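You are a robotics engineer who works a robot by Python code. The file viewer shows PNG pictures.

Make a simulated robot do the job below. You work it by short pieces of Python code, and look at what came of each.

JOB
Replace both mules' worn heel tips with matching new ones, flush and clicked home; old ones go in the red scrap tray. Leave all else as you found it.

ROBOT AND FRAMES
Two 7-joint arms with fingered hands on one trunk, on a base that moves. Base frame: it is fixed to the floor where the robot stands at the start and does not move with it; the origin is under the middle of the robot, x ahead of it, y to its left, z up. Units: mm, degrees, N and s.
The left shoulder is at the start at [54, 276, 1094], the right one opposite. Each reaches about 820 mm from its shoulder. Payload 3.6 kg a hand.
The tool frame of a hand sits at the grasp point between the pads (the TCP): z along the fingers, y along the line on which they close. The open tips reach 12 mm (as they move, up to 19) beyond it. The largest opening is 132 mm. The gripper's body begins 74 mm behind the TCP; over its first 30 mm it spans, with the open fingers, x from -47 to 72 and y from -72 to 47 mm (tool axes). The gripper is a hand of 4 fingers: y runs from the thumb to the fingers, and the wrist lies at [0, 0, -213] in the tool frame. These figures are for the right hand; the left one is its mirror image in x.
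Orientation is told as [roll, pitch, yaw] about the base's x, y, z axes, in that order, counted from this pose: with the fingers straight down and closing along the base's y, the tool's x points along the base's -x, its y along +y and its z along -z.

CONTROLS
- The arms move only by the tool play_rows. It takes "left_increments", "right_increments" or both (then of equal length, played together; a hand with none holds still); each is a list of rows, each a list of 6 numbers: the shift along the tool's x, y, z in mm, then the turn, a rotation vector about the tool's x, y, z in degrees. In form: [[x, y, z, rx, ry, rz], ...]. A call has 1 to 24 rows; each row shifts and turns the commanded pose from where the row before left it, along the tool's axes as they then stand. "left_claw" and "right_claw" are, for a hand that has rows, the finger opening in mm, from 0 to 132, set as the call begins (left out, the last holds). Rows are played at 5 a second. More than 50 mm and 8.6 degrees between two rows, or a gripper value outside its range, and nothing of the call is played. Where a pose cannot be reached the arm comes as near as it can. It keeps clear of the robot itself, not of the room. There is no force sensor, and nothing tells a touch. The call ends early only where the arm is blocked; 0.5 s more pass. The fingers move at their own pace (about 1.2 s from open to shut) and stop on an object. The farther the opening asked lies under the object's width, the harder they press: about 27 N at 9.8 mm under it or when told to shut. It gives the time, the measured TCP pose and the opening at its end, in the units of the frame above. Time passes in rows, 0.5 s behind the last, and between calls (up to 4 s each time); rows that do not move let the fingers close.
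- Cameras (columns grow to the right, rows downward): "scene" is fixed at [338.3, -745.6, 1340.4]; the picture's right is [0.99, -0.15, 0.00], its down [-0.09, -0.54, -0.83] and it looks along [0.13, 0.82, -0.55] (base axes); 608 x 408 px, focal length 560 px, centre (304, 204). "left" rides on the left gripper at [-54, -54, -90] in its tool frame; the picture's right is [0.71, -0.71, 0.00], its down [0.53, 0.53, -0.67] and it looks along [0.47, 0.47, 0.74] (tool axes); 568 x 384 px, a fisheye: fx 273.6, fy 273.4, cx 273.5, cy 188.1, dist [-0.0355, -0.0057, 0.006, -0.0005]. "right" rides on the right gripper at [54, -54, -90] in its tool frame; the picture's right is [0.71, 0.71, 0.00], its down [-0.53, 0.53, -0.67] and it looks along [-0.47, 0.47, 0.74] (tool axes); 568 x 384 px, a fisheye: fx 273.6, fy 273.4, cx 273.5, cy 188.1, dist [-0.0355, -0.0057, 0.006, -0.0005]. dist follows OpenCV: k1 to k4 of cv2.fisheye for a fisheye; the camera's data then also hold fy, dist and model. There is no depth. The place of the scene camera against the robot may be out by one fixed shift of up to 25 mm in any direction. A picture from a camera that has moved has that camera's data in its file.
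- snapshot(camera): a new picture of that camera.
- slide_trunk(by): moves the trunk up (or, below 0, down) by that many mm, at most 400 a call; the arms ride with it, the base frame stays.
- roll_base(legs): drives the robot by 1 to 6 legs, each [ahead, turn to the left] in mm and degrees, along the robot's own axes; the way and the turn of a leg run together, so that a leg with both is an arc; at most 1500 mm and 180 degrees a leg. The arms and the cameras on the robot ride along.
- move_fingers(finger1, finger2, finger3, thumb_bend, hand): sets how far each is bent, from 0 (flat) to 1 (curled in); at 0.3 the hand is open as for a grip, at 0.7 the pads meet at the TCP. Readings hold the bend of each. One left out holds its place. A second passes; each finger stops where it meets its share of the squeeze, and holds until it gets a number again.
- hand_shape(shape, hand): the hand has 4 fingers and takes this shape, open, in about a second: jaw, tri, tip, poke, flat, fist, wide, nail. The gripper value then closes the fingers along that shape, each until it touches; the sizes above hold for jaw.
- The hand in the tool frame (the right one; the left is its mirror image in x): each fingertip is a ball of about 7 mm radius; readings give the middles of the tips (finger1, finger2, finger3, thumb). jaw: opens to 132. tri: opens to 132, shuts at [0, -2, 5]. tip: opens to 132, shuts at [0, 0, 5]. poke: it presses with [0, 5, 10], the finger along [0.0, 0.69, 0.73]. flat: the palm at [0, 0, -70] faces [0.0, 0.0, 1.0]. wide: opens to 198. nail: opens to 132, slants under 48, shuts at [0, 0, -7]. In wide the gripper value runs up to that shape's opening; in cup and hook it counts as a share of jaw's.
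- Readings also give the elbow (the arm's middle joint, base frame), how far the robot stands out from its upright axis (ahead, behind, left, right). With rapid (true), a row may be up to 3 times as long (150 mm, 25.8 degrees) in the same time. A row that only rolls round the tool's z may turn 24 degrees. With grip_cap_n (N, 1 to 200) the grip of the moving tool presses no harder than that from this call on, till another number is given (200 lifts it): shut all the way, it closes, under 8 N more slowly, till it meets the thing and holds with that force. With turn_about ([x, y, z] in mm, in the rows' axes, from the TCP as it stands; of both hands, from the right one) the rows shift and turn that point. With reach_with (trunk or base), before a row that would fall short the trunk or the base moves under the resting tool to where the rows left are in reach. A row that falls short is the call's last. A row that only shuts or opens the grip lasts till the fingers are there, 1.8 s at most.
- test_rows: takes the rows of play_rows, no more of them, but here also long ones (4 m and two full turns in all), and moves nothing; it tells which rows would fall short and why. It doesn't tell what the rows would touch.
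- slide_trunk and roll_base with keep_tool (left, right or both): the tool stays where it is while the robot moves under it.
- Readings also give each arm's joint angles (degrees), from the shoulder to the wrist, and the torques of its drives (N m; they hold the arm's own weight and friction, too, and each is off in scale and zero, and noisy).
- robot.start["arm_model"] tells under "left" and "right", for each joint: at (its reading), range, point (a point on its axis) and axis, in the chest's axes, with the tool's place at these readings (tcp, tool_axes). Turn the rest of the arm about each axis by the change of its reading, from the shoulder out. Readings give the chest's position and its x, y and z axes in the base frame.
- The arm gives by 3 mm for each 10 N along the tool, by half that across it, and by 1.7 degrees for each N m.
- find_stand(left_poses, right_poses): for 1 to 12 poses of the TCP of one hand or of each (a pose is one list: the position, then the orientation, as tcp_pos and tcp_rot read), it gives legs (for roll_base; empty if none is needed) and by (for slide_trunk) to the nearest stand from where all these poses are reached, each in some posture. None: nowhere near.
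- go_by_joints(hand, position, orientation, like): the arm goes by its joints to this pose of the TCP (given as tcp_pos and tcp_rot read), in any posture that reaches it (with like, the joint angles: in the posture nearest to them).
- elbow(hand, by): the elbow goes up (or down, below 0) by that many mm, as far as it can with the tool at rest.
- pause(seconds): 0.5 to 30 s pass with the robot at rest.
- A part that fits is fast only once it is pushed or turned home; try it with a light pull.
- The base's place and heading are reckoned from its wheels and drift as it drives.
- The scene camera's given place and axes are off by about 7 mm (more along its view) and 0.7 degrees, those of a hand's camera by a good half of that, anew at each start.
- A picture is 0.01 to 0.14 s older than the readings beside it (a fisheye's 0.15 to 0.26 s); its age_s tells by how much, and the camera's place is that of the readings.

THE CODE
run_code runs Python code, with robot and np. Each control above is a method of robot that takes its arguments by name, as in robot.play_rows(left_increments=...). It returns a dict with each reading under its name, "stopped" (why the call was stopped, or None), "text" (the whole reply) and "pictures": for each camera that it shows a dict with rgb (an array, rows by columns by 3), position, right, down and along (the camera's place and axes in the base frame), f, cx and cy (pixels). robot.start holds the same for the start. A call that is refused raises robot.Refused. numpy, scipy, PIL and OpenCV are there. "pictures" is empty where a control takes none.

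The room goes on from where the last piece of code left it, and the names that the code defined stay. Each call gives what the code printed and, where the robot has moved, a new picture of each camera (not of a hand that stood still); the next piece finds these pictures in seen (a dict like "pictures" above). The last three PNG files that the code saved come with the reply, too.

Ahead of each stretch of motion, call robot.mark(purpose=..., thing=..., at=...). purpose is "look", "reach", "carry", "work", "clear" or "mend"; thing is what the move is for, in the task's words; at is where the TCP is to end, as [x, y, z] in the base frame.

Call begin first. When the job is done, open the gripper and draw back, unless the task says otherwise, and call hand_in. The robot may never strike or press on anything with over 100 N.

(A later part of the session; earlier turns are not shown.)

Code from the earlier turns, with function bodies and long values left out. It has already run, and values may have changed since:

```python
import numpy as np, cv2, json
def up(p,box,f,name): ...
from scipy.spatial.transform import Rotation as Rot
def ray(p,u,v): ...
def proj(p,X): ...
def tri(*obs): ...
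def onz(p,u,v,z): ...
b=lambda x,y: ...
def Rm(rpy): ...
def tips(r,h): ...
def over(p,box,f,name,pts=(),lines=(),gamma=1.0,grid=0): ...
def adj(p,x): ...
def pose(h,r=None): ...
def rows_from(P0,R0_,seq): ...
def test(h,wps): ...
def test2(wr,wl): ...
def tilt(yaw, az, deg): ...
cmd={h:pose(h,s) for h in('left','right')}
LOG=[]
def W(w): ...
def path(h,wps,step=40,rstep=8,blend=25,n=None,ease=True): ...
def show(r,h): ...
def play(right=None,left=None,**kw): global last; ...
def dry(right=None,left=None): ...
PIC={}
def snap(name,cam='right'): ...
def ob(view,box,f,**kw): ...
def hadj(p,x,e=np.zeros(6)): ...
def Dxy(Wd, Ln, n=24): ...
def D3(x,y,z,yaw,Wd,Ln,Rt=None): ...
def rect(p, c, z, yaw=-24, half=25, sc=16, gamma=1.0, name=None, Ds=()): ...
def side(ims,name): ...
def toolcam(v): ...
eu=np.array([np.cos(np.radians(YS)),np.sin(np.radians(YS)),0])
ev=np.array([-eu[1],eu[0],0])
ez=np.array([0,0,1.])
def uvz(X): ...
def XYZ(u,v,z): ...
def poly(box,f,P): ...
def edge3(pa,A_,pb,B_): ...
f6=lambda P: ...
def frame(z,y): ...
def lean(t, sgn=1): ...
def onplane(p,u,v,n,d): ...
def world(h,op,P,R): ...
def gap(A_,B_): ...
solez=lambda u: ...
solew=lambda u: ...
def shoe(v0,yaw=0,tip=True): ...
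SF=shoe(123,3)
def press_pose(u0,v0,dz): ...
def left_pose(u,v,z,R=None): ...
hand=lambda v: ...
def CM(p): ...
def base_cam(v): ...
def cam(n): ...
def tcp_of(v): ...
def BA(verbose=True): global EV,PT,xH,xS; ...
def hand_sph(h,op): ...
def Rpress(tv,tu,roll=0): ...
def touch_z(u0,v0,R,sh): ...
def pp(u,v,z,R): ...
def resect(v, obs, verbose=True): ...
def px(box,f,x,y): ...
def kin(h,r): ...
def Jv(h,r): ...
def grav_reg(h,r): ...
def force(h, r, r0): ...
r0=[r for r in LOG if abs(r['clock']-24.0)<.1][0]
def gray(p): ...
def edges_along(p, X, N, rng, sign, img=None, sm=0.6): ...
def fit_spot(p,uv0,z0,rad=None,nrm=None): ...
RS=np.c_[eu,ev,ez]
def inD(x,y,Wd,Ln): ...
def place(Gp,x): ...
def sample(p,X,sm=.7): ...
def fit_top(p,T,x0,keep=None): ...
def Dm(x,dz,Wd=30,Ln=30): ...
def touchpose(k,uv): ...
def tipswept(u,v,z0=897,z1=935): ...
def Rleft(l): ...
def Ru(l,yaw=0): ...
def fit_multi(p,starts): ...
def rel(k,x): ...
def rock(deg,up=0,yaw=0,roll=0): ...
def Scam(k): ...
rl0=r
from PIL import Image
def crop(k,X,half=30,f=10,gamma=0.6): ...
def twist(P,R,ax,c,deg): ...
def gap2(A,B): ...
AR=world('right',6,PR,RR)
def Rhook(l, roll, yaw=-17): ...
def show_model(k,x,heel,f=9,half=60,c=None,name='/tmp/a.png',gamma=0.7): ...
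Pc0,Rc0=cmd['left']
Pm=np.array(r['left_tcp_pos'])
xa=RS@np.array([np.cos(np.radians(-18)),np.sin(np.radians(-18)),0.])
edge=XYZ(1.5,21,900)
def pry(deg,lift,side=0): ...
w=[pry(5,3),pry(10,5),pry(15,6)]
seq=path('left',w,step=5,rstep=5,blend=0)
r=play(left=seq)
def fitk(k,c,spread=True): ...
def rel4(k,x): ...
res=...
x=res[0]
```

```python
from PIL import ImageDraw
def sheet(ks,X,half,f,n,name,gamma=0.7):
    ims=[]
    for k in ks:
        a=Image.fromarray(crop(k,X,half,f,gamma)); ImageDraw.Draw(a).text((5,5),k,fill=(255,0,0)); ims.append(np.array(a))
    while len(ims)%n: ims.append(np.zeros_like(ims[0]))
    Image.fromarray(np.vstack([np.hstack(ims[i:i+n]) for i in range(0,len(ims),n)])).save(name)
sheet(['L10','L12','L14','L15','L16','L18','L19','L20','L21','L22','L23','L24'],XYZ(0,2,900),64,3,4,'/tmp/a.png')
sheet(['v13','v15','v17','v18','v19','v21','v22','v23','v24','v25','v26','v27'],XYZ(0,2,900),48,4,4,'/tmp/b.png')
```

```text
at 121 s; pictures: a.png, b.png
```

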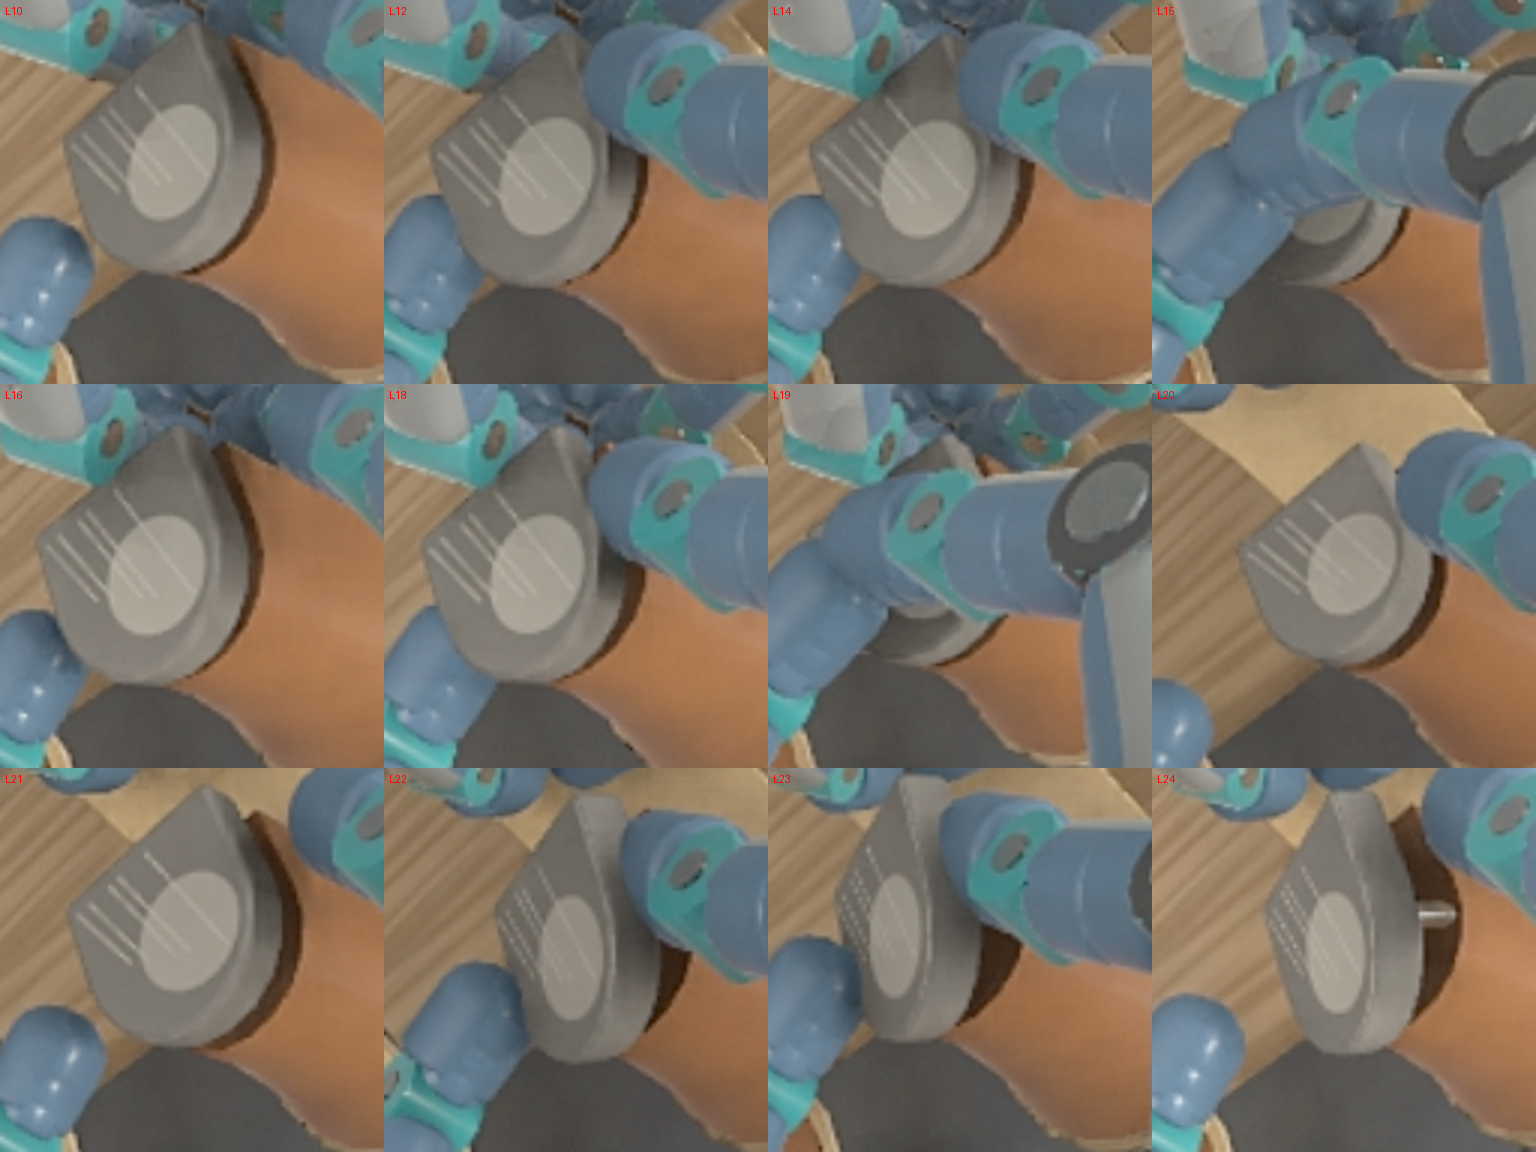

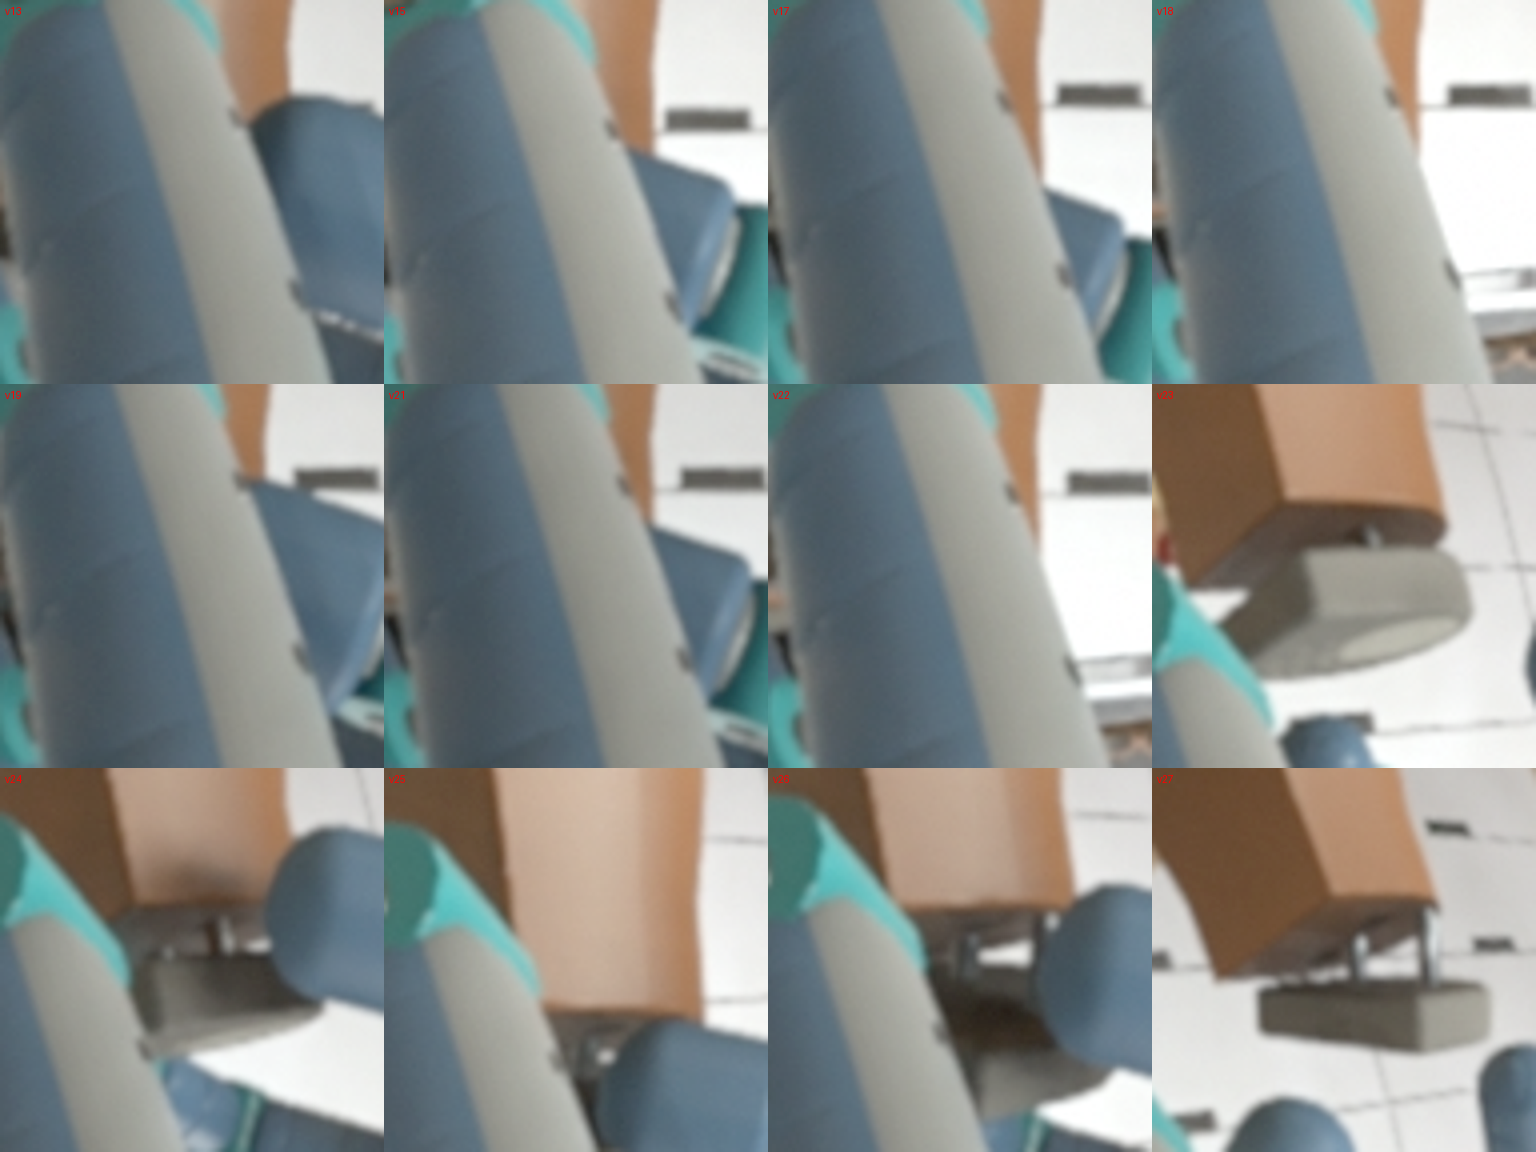

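```python
import cv2
def big(k,X,half,f,gamma=0.6):
    p=Scam(k) if k[0]=='S' else cam(k)
    uv=np.ravel(proj(p,np.array([X]))); x,y=int(round(uv[0])),int(round(uv[1]))
    a=PIC[k]['rgb'][y-half//2:y+half//2+6,x-half:x+half].astype(np.float32)/255
    a=cv2.resize(a,None,fx=f,fy=f,interpolation=cv2.INTER_CUBIC).clip(0,1)**gamma
    print(k,'origin',x-half,y-half//2)
    return (a*255).astype(np.uint8)
Image.fromarray(np.vstack([big('v27',XYZ(0,2,897),36,18,0.8),big('v30',XYZ(0,2,897),36,18,0.8)])).save('/tmp/a.png')
Image.fromarray(np.vstack([big('S33',XYZ(0,2,901),22,28,0.5),big('S34',XYZ(0,2,901),22,28,0.5)])).save('/tmp/b.png')
Image.fromarray(np.vstack([big('v23',XYZ(0,2,899),40,16,0.8),big('v24',XYZ(0,2,899),40,16,0.8)])).save('/tmp/c.png')
```

```text
v27 origin 394 115
v30 origin 395 114
S33 origin 309 217
S34 origin 309 217
v23 origin 371 132
v24 origin 371 164
at 121 s; pictures: a.png, b.png, c.png
```

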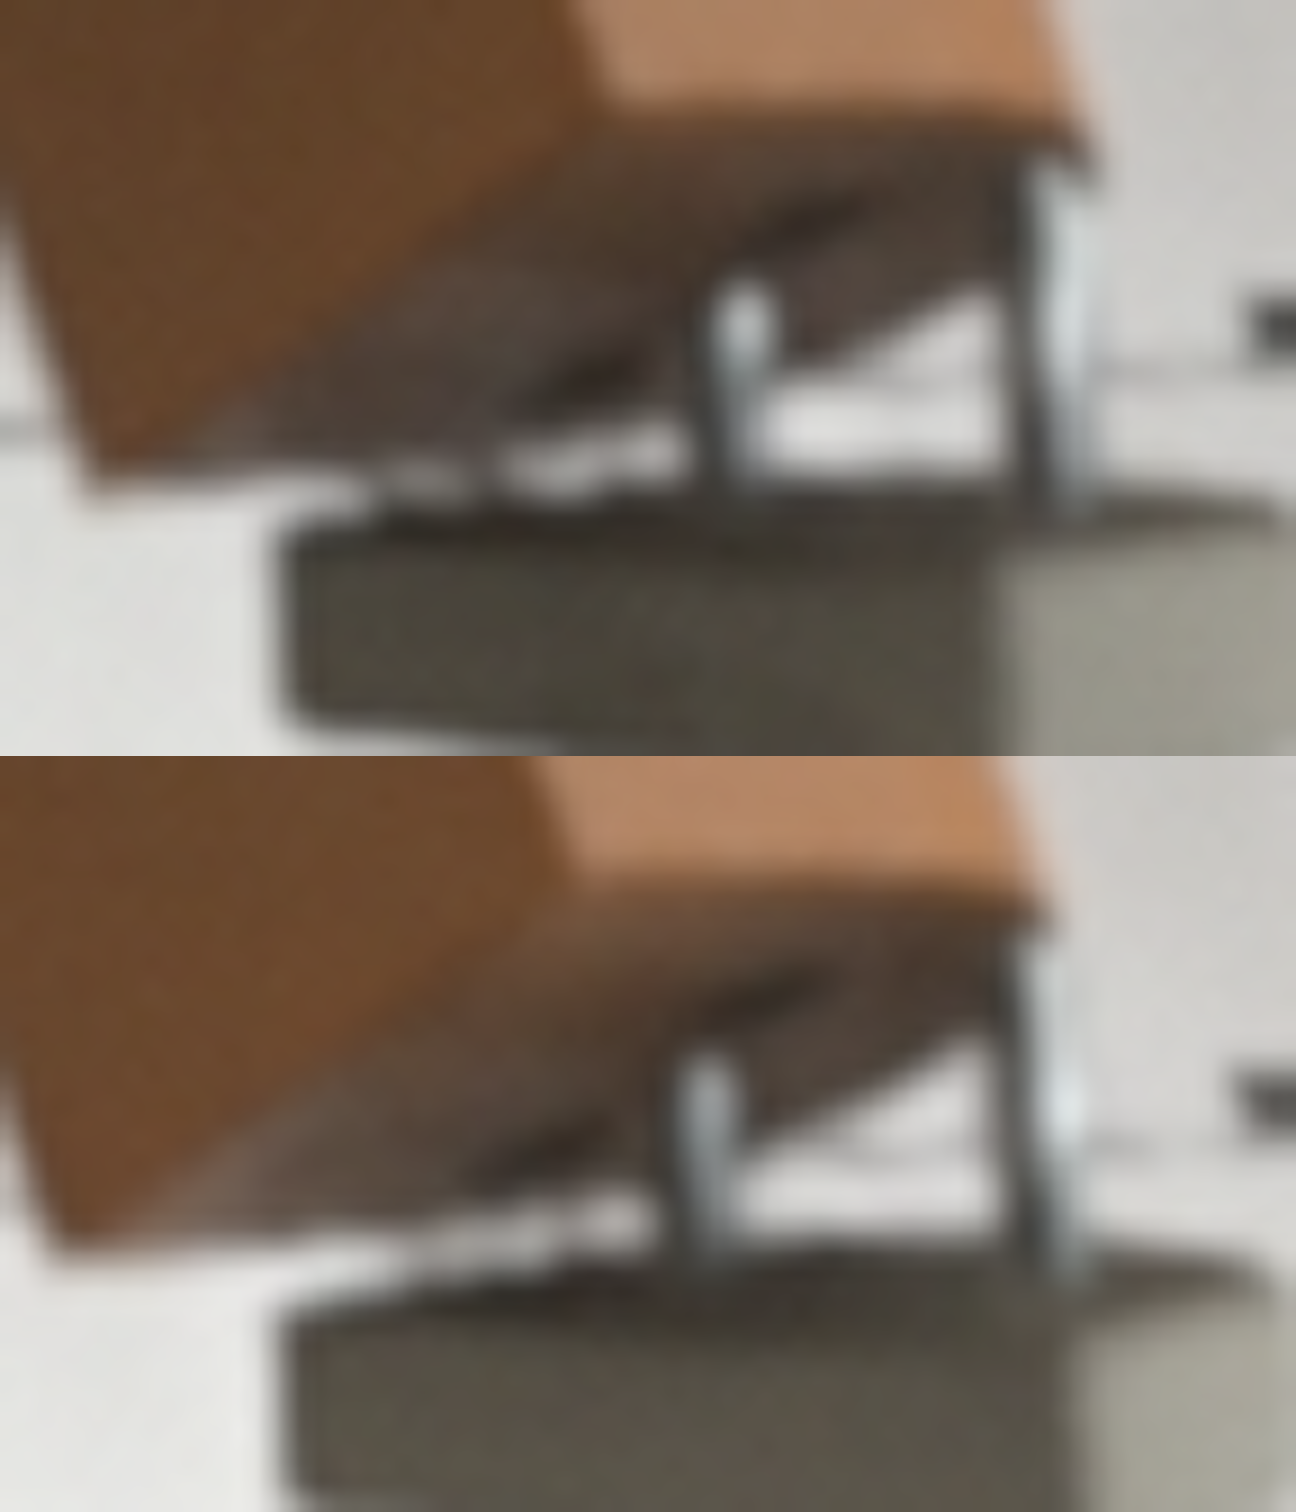

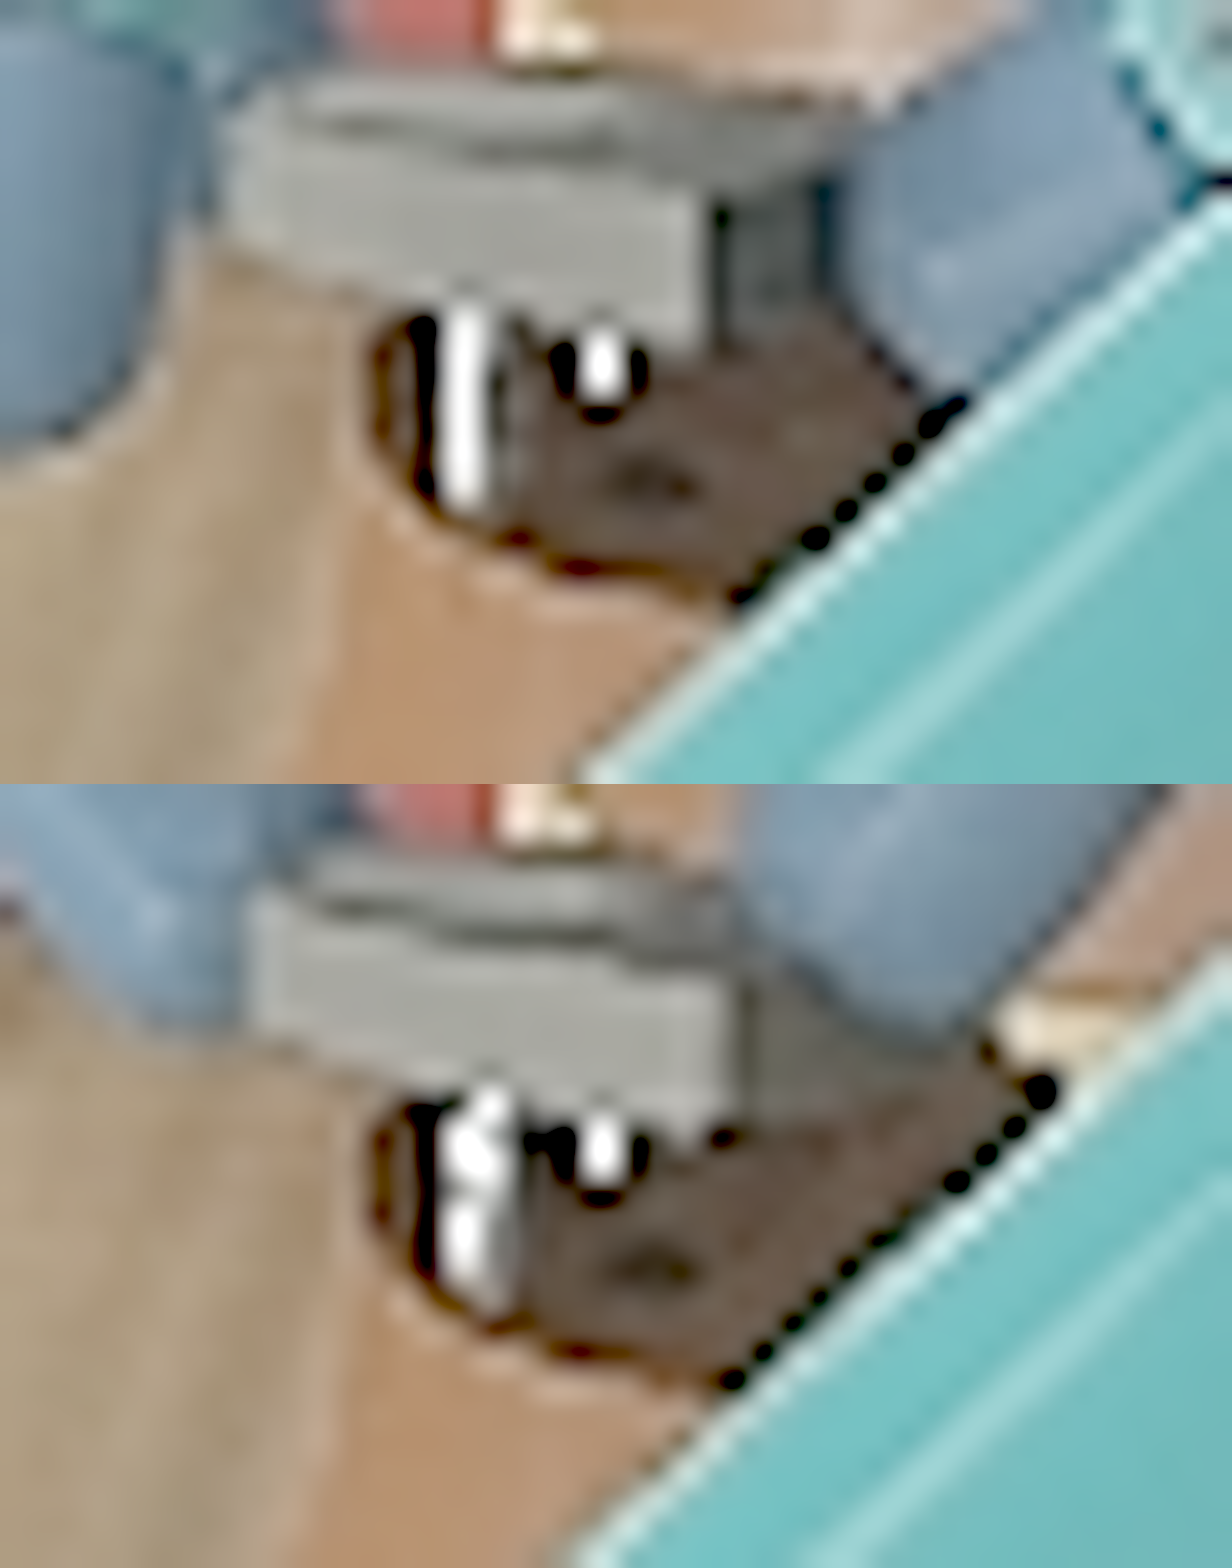

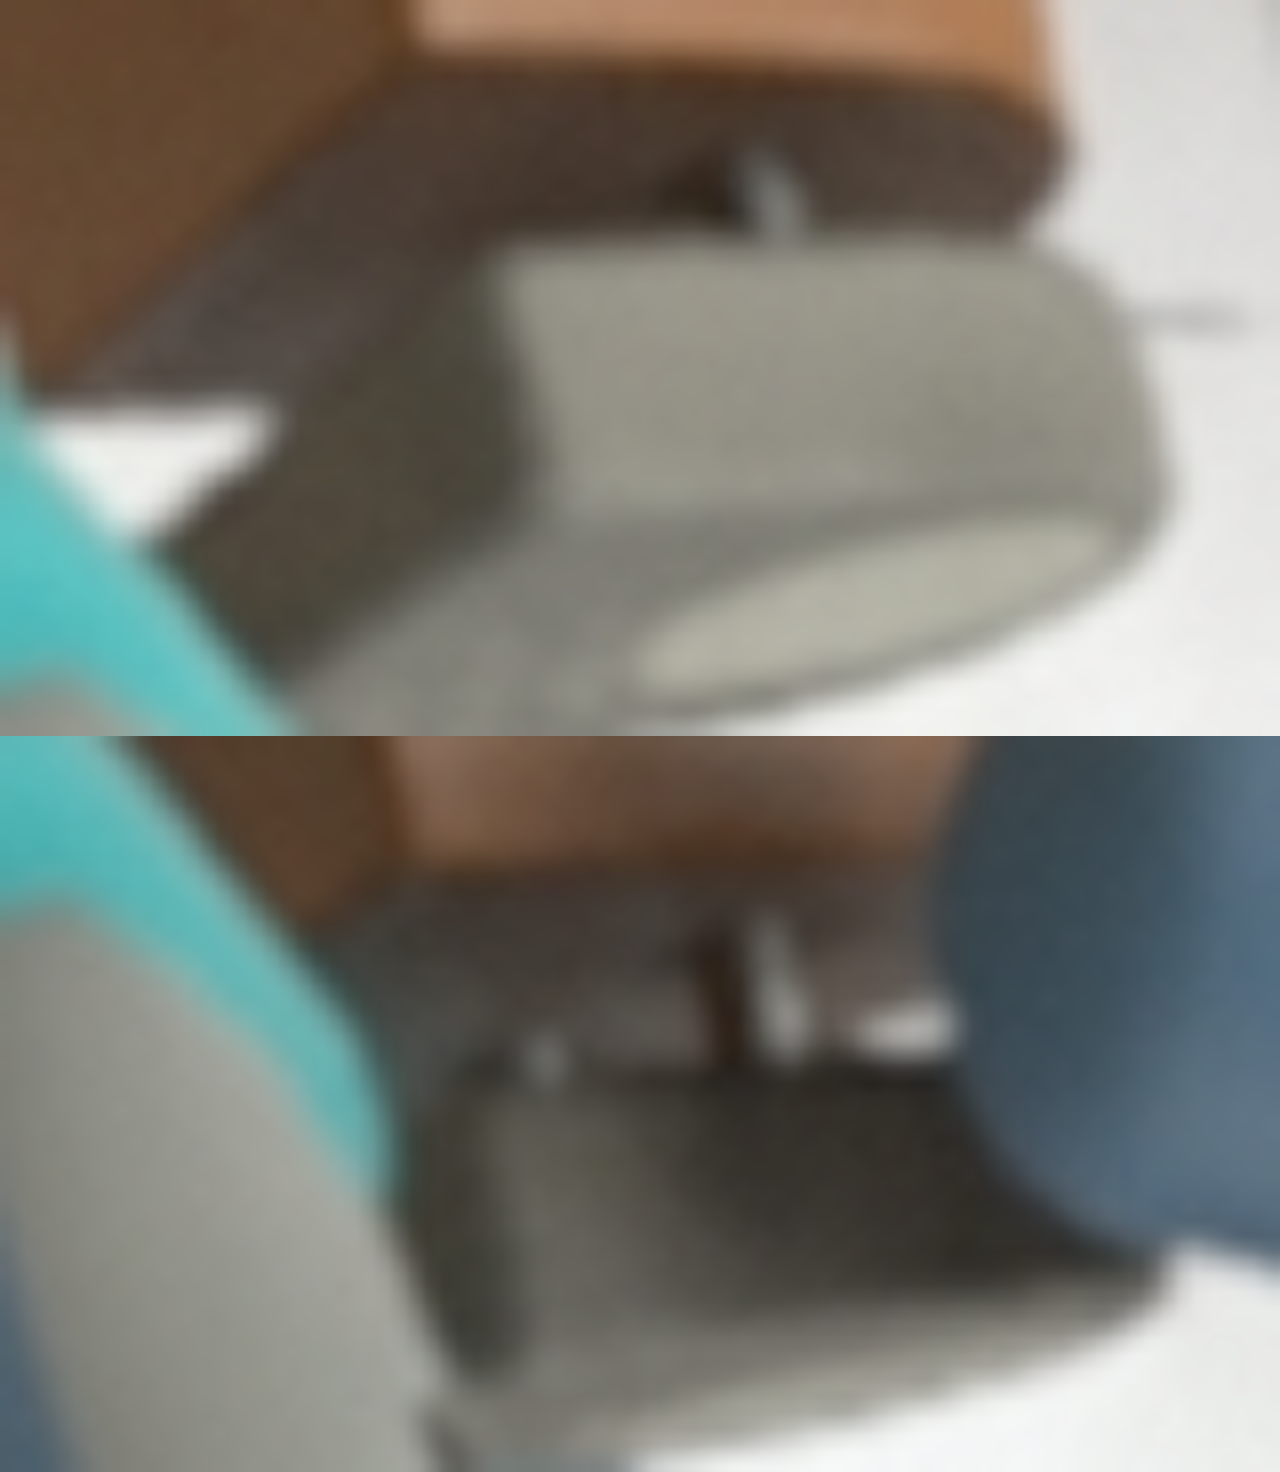

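```python
x=np.array([-1.5,8.5,910.8,-22.3,-6.8,-18.5])
def tipR(x): return RS@Rot.from_rotvec(np.radians(x[3:])).as_matrix()
def hookpose(x,flip=False,spin=0,B1=(-14.5,1,-15),B2=(0,0,7)):
    Rq=tipR(x); C=XYZ(x[0],x[1],x[2]+1.2)
    b1=C+Rq@np.array(B1,float); b2=C+Rq@np.array(B2,float)
    y=(b2-b1)/np.linalg.norm(b2-b1)
    z=Rq[:,0]-y*(Rq[:,0]@y); z/=np.linalg.norm(z)
    z=Rot.from_rotvec(y*np.radians(spin)).apply(z)
    if flip: y=-y
    R=np.c_[np.cross(y,z),y,z]
    return (b1+b2)/2-R[:,2]*5,R
rL=LOG[-1]; PR,RR=pose('right',rL); AR=world('right',6,PR,RR)
Pc,Rc=cmd['left']
for flip in (False,True):
  for spin in (0,-15,15):
    P,R=hookpose(x,flip,spin)
    up=[*(Pc+ez*26),Rc]
    pre=[*(P-R[:,2]*28+ez*12),R]
    seq=path('left',[up,pre,[*P,R]],step=40,rstep=8.4,blend=5)
    print(flip,spin,np.round(RS.T@R[:,2],2),len(seq),end=' ')
    H=world('left',[178,34,178,34],P,R); H2=world('left',[136,10,136,10],P,R)
    print(gap2(H,AR),gap2(H,SF)[0],gap2(H2,SF)[0],dry(left=seq[:24]))
```

```text
False 0 [ 0.82 -0.43 -0.37] 15 (30.8, 29, 21, [28.0, -26.0, 910.0]) 0.0 19.1 True
False -15 [ 0.71 -0.65 -0.27] 16 (30.8, 29, 21, [28.0, -26.0, 910.0]) 5.2 15.7 True
False 15 [ 0.88 -0.19 -0.44] 15 (30.8, 29, 21, [28.0, -26.0, 910.0]) -2.2 18.0 True
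True 0 [ 0.82 -0.43 -0.37] 15 (30.8, 59, 21, [28.0, -26.0, 910.0]) 0.0 19.1 True
True -15 [ 0.71 -0.65 -0.27] 15 (30.8, 59, 21, [28.0, -26.0, 910.0]) 5.2 15.7 True
True 15 [ 0.88 -0.19 -0.44] 16 (30.8, 59, 21, [28.0, -26.0, 910.0]) -2.2 18.0 True
at 121 s; pictures: scene
```

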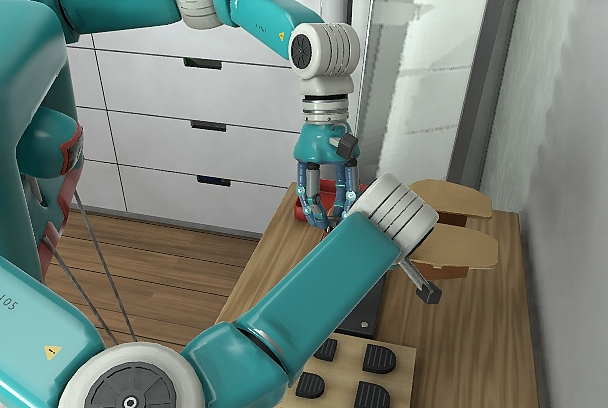

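```python
for B2 in ((0,0,7),(0,-4,7),(0,-7,7)):
  for spin in (0,-10,-20):
    P,R=hookpose(x,False,spin,B2=B2)
    H=world('left',[178,34,178,34],P,R); Hp=world('left',[178,34,178,34],P-R[:,2]*28+ez*12,R)
    print(B2,spin,np.round(RS.T@R[:,2],2),np.round(RS.T@R[:,1],2),gap2(H,AR)[0],gap2(SF,H),gap2(SF,Hp)[0])
P,R=hookpose(x,False,-10,B2=(0,-5,7))
axl=RS@np.array([0.633,0.773,0]); cN=XYZ(-1.5,-7,897)
up=[*(Pc+ez*26),Rc]; pre=[*(P-R[:,2]*28+ez*12),R]
P3,R3=twist(P,R,axl,cN,35); print(uvz(P),uvz(P3),np.round(RS.T@R3[:,2],2))
seq=path('left',[up,pre,[*P,R],[*(P3+ez*10),R3]],step=40,rstep=8.4,blend=5); print(len(seq),dry(left=seq))
H=world('left',[150,8,150,8],P3+ez*5,R3); print(gap2(H,AR),gap2(SF,H))
```

```text
(0, 0, 7) 0 [ 0.82 -0.43 -0.37] [0.46 0.14 0.88] 30.8 (0.0, 2199, 42, [5.0, 99.0, 886.0]) -5.0
(0, 0, 7) -10 [ 0.75 -0.58 -0.31] [0.46 0.14 0.88] 30.8 (2.9, 2166, 39, [10.0, 94.0, 884.0]) -8.2
(0, 0, 7) -20 [ 0.66 -0.71 -0.24] [0.46 0.14 0.88] 30.8 (6.1, 2266, 34, [-5.0, 91.0, 893.0]) -9.4
(0, -4, 7) 0 [ 0.86 -0.34 -0.38] [0.41 0.   0.91] 28.5 (0.5, 2343, 44, [12.0, 102.0, 898.0]) 11.1
(0, -4, 7) -10 [ 0.79 -0.5  -0.35] [0.41 0.   0.91] 28.5 (3.5, 2375, 39, [7.0, 96.0, 900.0]) 3.7
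(0, -4, 7) -20 [ 0.7  -0.64 -0.31] [0.41 0.   0.91] 28.5 (7.1, 2407, 36, [-0.0, 90.0, 904.0]) -1.6
(0, -7, 7) 0 [ 0.89 -0.28 -0.37] [ 0.36 -0.09  0.93] 26.8 (3.8, 2411, 44, [9.0, 101.0, 910.0]) 23.5
(0, -7, 7) -10 [ 0.82 -0.44 -0.36] [ 0.36 -0.09  0.93] 26.8 (5.9, 2414, 42, [14.0, 96.0, 908.0]) 16.4
(0, -7, 7) -20 [ 0.73 -0.59 -0.34] [ 0.36 -0.09  0.93] 26.8 (8.7, 2380, 39, [19.0, 92.0, 906.0]) 10.1
[-12.8   9.7 909.5] [ -4.5   2.9 918.3] [ 0.52 -0.24 -0.82]
21 True
(16.8, 29, 19, [23.0, -31.0, 915.0]) (32.3, 2380, 44, [29.0, 78.0, 922.0])
at 121 s; pictures: scene
```

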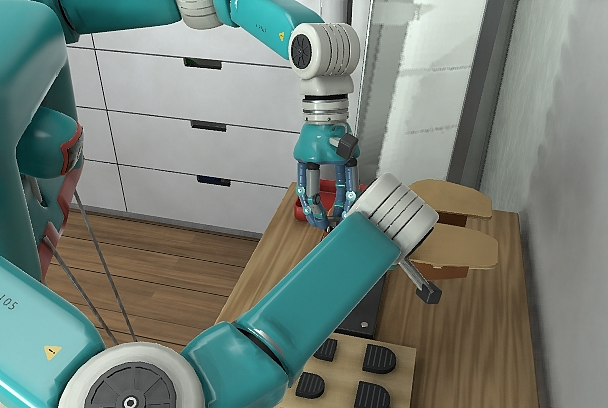

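```python
Pc,Rc=cmd['left']
robot.mark(purpose='mend',thing='worn heel tip of the near mule (change to a levering pinch)',at=[float(v) for v in Pc+ez*20])
r=robot.move_fingers(finger1=0.56,finger2=0.52,finger3=0.54,thumb_bend=0.52,hand='left'); LOG.append(r)
print(r['left_fingertips'],uvz(r['left_tcp_pos']),force('left',r,rl0))
P2,R2=twist(Pc+ez*17-eu*5,Rc,ez,Pc-eu*5,-16)
seq=path('left',[[*(Pc+ez*10-eu*2),Rc],[*P2,R2]],step=15,rstep=8,blend=4)
print(len(seq),[gap2(world('left',[44,56,50,56],s[0],s[1]),AR)[0] for s in seq])
r=play(left=seq)
snap('L48','left'); snap('S48','scene')
res=fitk('L48',(-1.5,8,911)); print(np.round(res[0],1),res[1]); x=res[0]
a=show_model('L48',x,[5.5,5,897,0,0,0],f=8,half=60);
```

```text
[[-30.2, -0.2, 6.2], [-0.3, 35.8, 4.5], [32.7, 1.0, 4.7], [0.3, -36.4, 5.8]] [ -2.7  10.1 922.7] [0.1 0.1 0.7]
4 [12.4, 16.3, 17.8, 17.9]
t 123.4 stopped None
left pos [488.6, -117.7, 939.7] rot [-15.1, -11.8, -53.9] open 31.9 cmd [ 491.8 -117.4  939.3]
  tips [[-29.1, 0.0, 4.5], [1.0, 36.8, 5.2], [32.7, 1.0, 4.7], [0.3, -36.4, 5.8]] bend [0.56, 0.52, 0.54, 0.51]
  q [105.8, 10.6, -80.9, 51.7, -62.6, 75.2, -85.7] tq [13.09, 5.19, 4.21, -1.81, 0.16, -0.17, 0.01] elbow [348.6, 190.6, 1141.9]
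[ -2.2   9.9 910.  -19.8  -5.7 -20.8] 0.02954258488489184
at 124 s; pictures: scene, left, a.png
```

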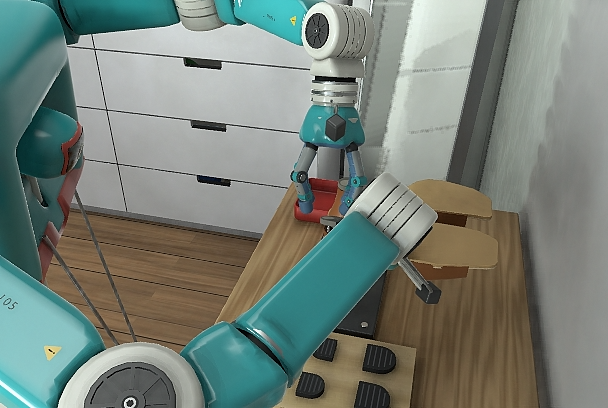

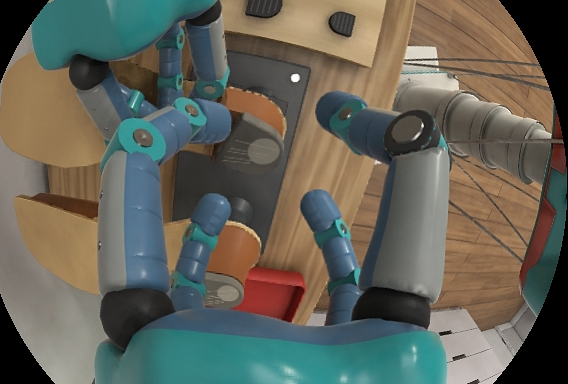

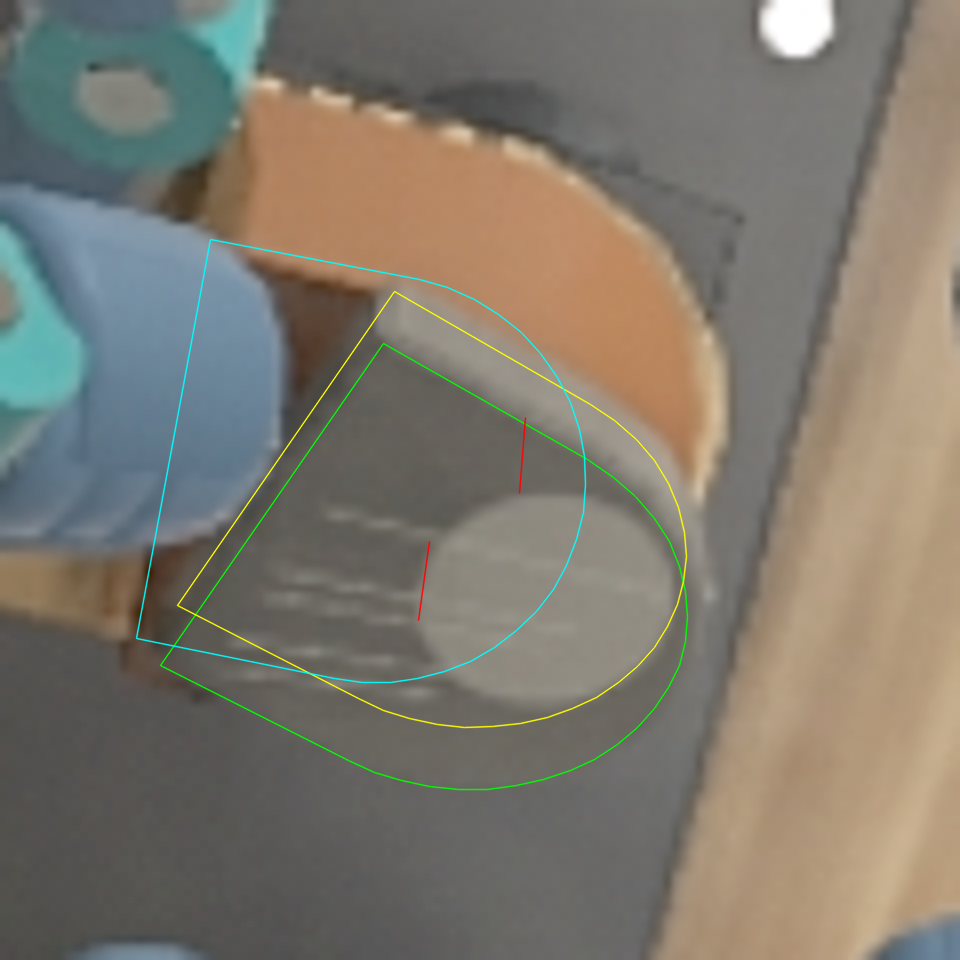

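```python
x=np.array([-2.0,9.6,910.3,-20.8,-6.0,-20.3])
def tipcloud(x):
    pts=np.vstack([Dm(x,dz) for dz in (1.2,-3,-6.8)]+[Dm(x,1.2,Wd=w_,Ln=w_) for w_ in (20,10)])
    return np.c_[pts,np.zeros(len(pts))]
TCl=tipcloud(x); SNn=shoe(6.5,0,False); SNn[:,:3]+=eu*6
P,R=hookpose(x,False,-10,B2=(0,-6,7)); PH,RHk=P,R
pre=[*(P-R[:,2]*27+ez*7),R]
Pc,Rc=cmd['left']
Rmid=Rot.from_rotvec(Rot.from_matrix(R@Rc.T).as_rotvec()*0.55).as_matrix()@Rc
mid=[*(XYZ(-30,16,936)),Rmid]
seq=path('left',[mid,pre],step=30,rstep=8.4,blend=10)
print(len(seq))
for s in seq:
    H=world('left',[44,58,50,58],s[0],s[1]); print(uvz(s[0]),gap2(H,AR)[0],gap2(H,TCl)[0],gap2(H,SNn)[0],gap2(H,SF)[0])
H=world('left',[178,34,178,34],pre[:3],R); print(gap2(H,AR)[0],gap2(H,TCl)[0],gap2(H,SNn)[0],gap2(H,SF)[0])
H=world('left',[178,34,178,34],P,R); print(gap2(H,AR)[0],gap2(H,TCl)[0],gap2(H,SNn)[0],gap2(H,SF)[0])
print(dry(left=seq))
```

```text
14
[ -7.9  10.6 939.1] 18.4 17.4 27.0 63.8
[-11.2  11.5 938.6] 20.0 17.2 29.5 67.7
[-14.5  12.3 938.2] 22.3 17.9 32.1 71.0
[-17.9  13.1 937.7] 25.1 19.6 34.9 73.4
[-21.2  13.9 937.2] 28.6 22.2 35.5 70.6
[-24.5  14.7 936.8] 32.5 23.1 36.0 68.0
[-27.8  15.5 936.3] 36.8 24.6 36.5 65.6
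[-30.3  16.4 935.4] 40.7 25.2 36.6 62.4
[-31.2  17.7 933.8] 43.1 24.8 35.8 58.1
[-32.   19.  932.2] 45.7 24.4 35.0 53.8
[-32.9  20.3 930.5] 48.5 24.3 34.5 49.8
[-33.7  21.5 928.9] 51.3 24.2 34.3 46.2
[-34.6  22.8 927.2] 54.3 24.3 32.5 42.9
[-35.   23.5 926.4] 55.8 24.4 31.4 41.5
56.0 19.3 28.0 9.3
27.8 8.8 2.0 4.6
True
at 124 s; pictures: scene
```

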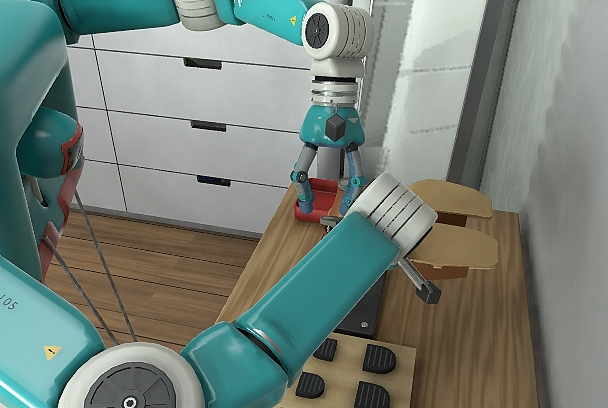

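```python
robot.mark(purpose='mend',thing='worn heel tip of the near mule (change to a levering pinch)',at=[float(v) for v in pre[:3]])
r=play(left=seq)
snap('L49','left'); snap('S49','scene')
print(uvz(cam('L49')['position']))
a=show_model('L49',x,[5.7,6.5,897,0,0,-2],f=12,half=45,gamma=0.8);
Image.fromarray(crop('L49',XYZ(0,7,902),45,12,0.8)).save('/tmp/b.png')
```

```text
t 126.8 stopped None
left pos [468.5, -94.9, 926.3] rot [68.2, -5.3, -142.6] open 31.9 cmd [470.9 -93.6 926.4]
  tips [[-29.1, 0.0, 4.5], [1.0, 36.8, 5.2], [32.7, 1.0, 4.7], [0.3, -36.4, 5.8]] bend [0.56, 0.52, 0.54, 0.51]
  q [79.6, 34.2, -78.6, 113.4, -164.0, 42.4, -101.2] tq [11.25, 2.12, 5.74, 0.31, -0.67, -0.16, 0.07] elbow [356.1, 352.1, 1039.0]
[-152.3   26.7  915.2]
at 127 s; pictures: scene, left, a.png, b.png
```

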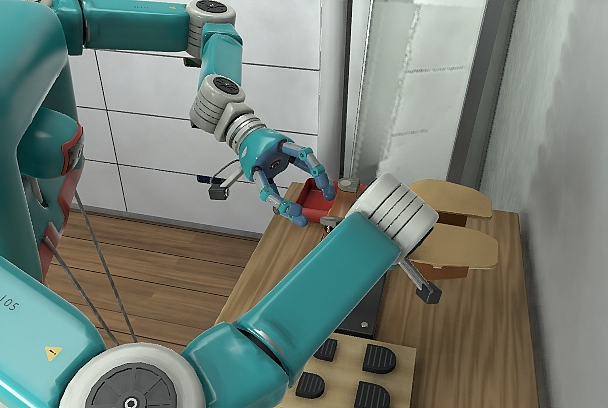

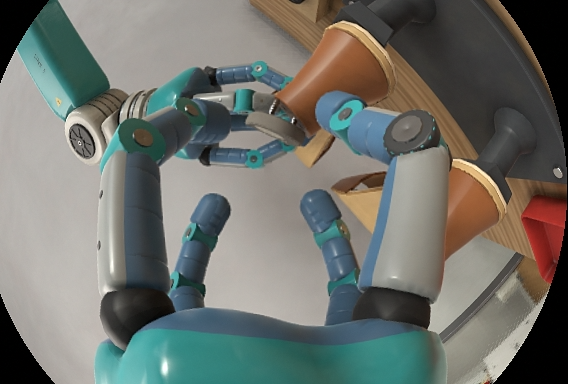

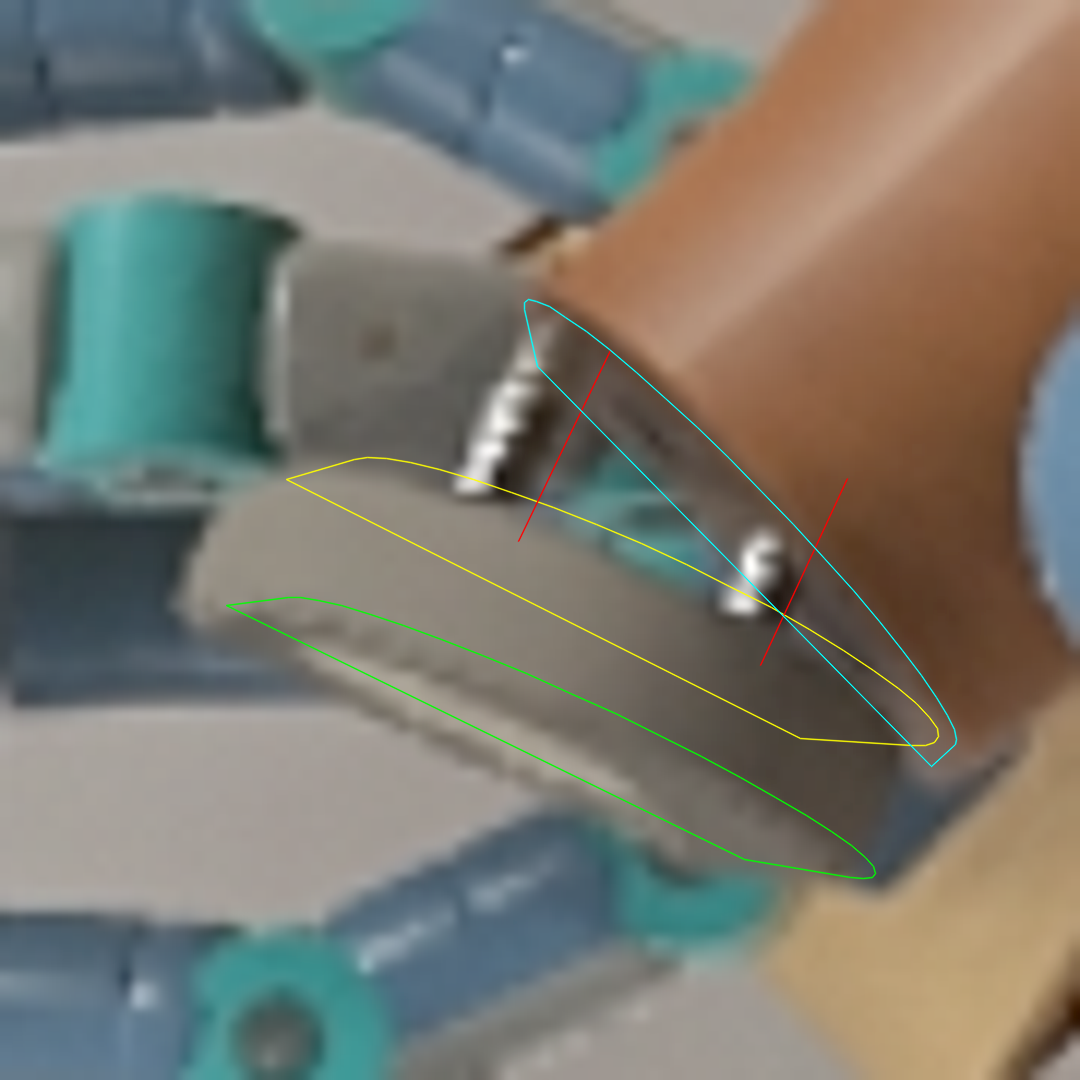

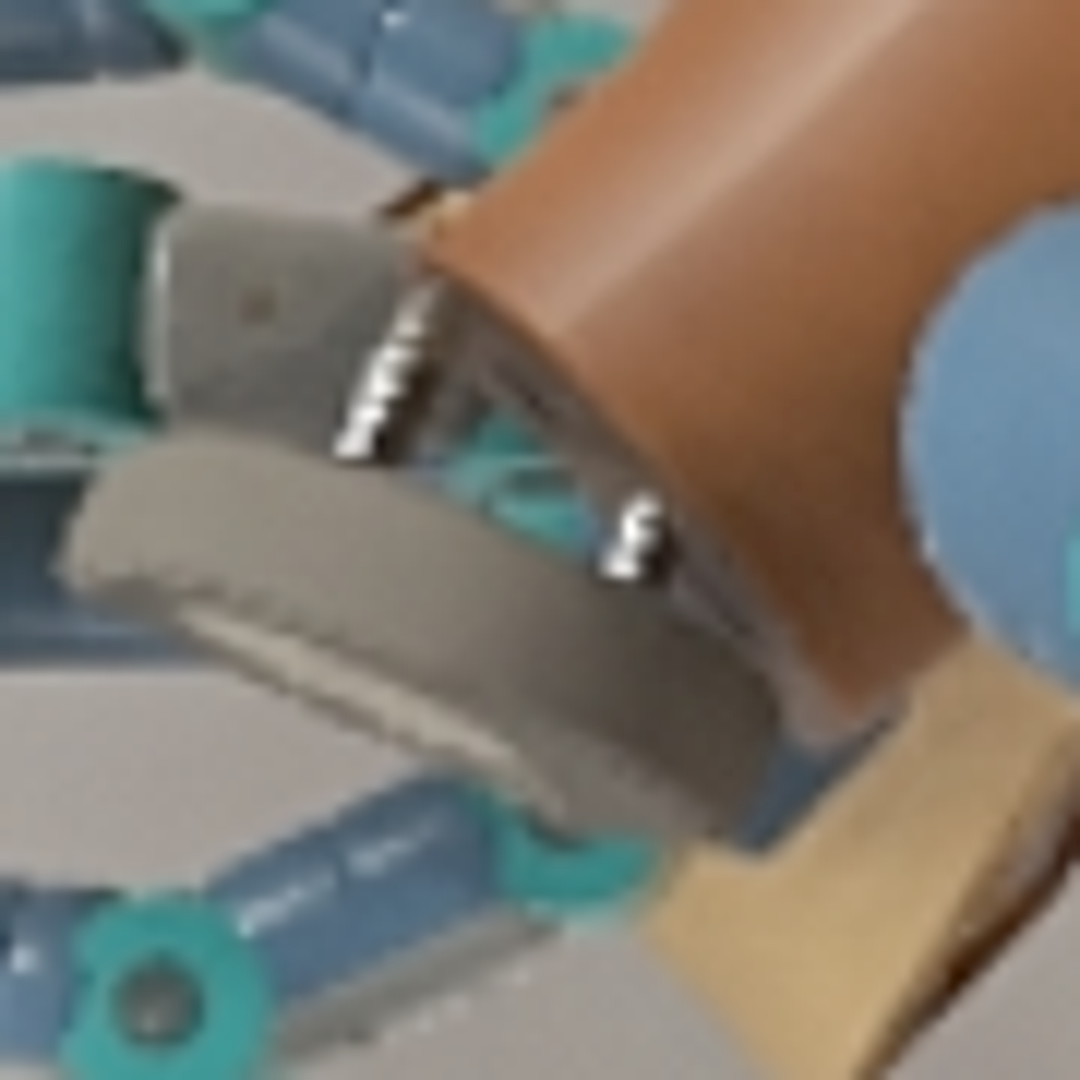

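```python
x2=x+np.array([0,-1.9,0.5,0,0,0])
a=show_model('L49',x2,[5.7,6.8,897,0,0,-2],f=12,half=45,gamma=0.8,name=None)
b=show_model('S49',x2,[5.7,6.8,897,0,0,-2],f=24,half=22,gamma=0.6,name=None)
Image.fromarray(np.hstack([a[:1056,:1056],b])).resize((1584,792)).save('/tmp/a.png')
Rq=tipR(x2); C=XYZ(x2[0],x2[1],x2[2]+1.2)
for B1 in ((-14.5,1,-15),(-15,-2,-15),(-14,-4,-15),(-15.5,0,-15)):
    b1=C+Rq@np.array(B1,float); q=uvz(b1); print(B1,q,'radius from heel centre',np.hypot(q[0]-5.7,q[1]-6.8).round(1))
print('rear apex underside',uvz(C+Rq@np.array([-15,0,-8.])))
```

```text
(-14.5, 1, -15) [-14.6   7.7 895.4] radius from heel centre 20.3
(-15, -2, -15) [-16.2   5.3 896.3] radius from heel centre 22.0
(-14, -4, -15) [-15.9   3.2 897.1] radius from heel centre 21.9
(-15.5, 0, -15) [-15.9   7.2 895.5] radius from heel centre 21.6
rear apex underside [-15.7   9.6 902.1]
at 127 s; pictures: a.png
```

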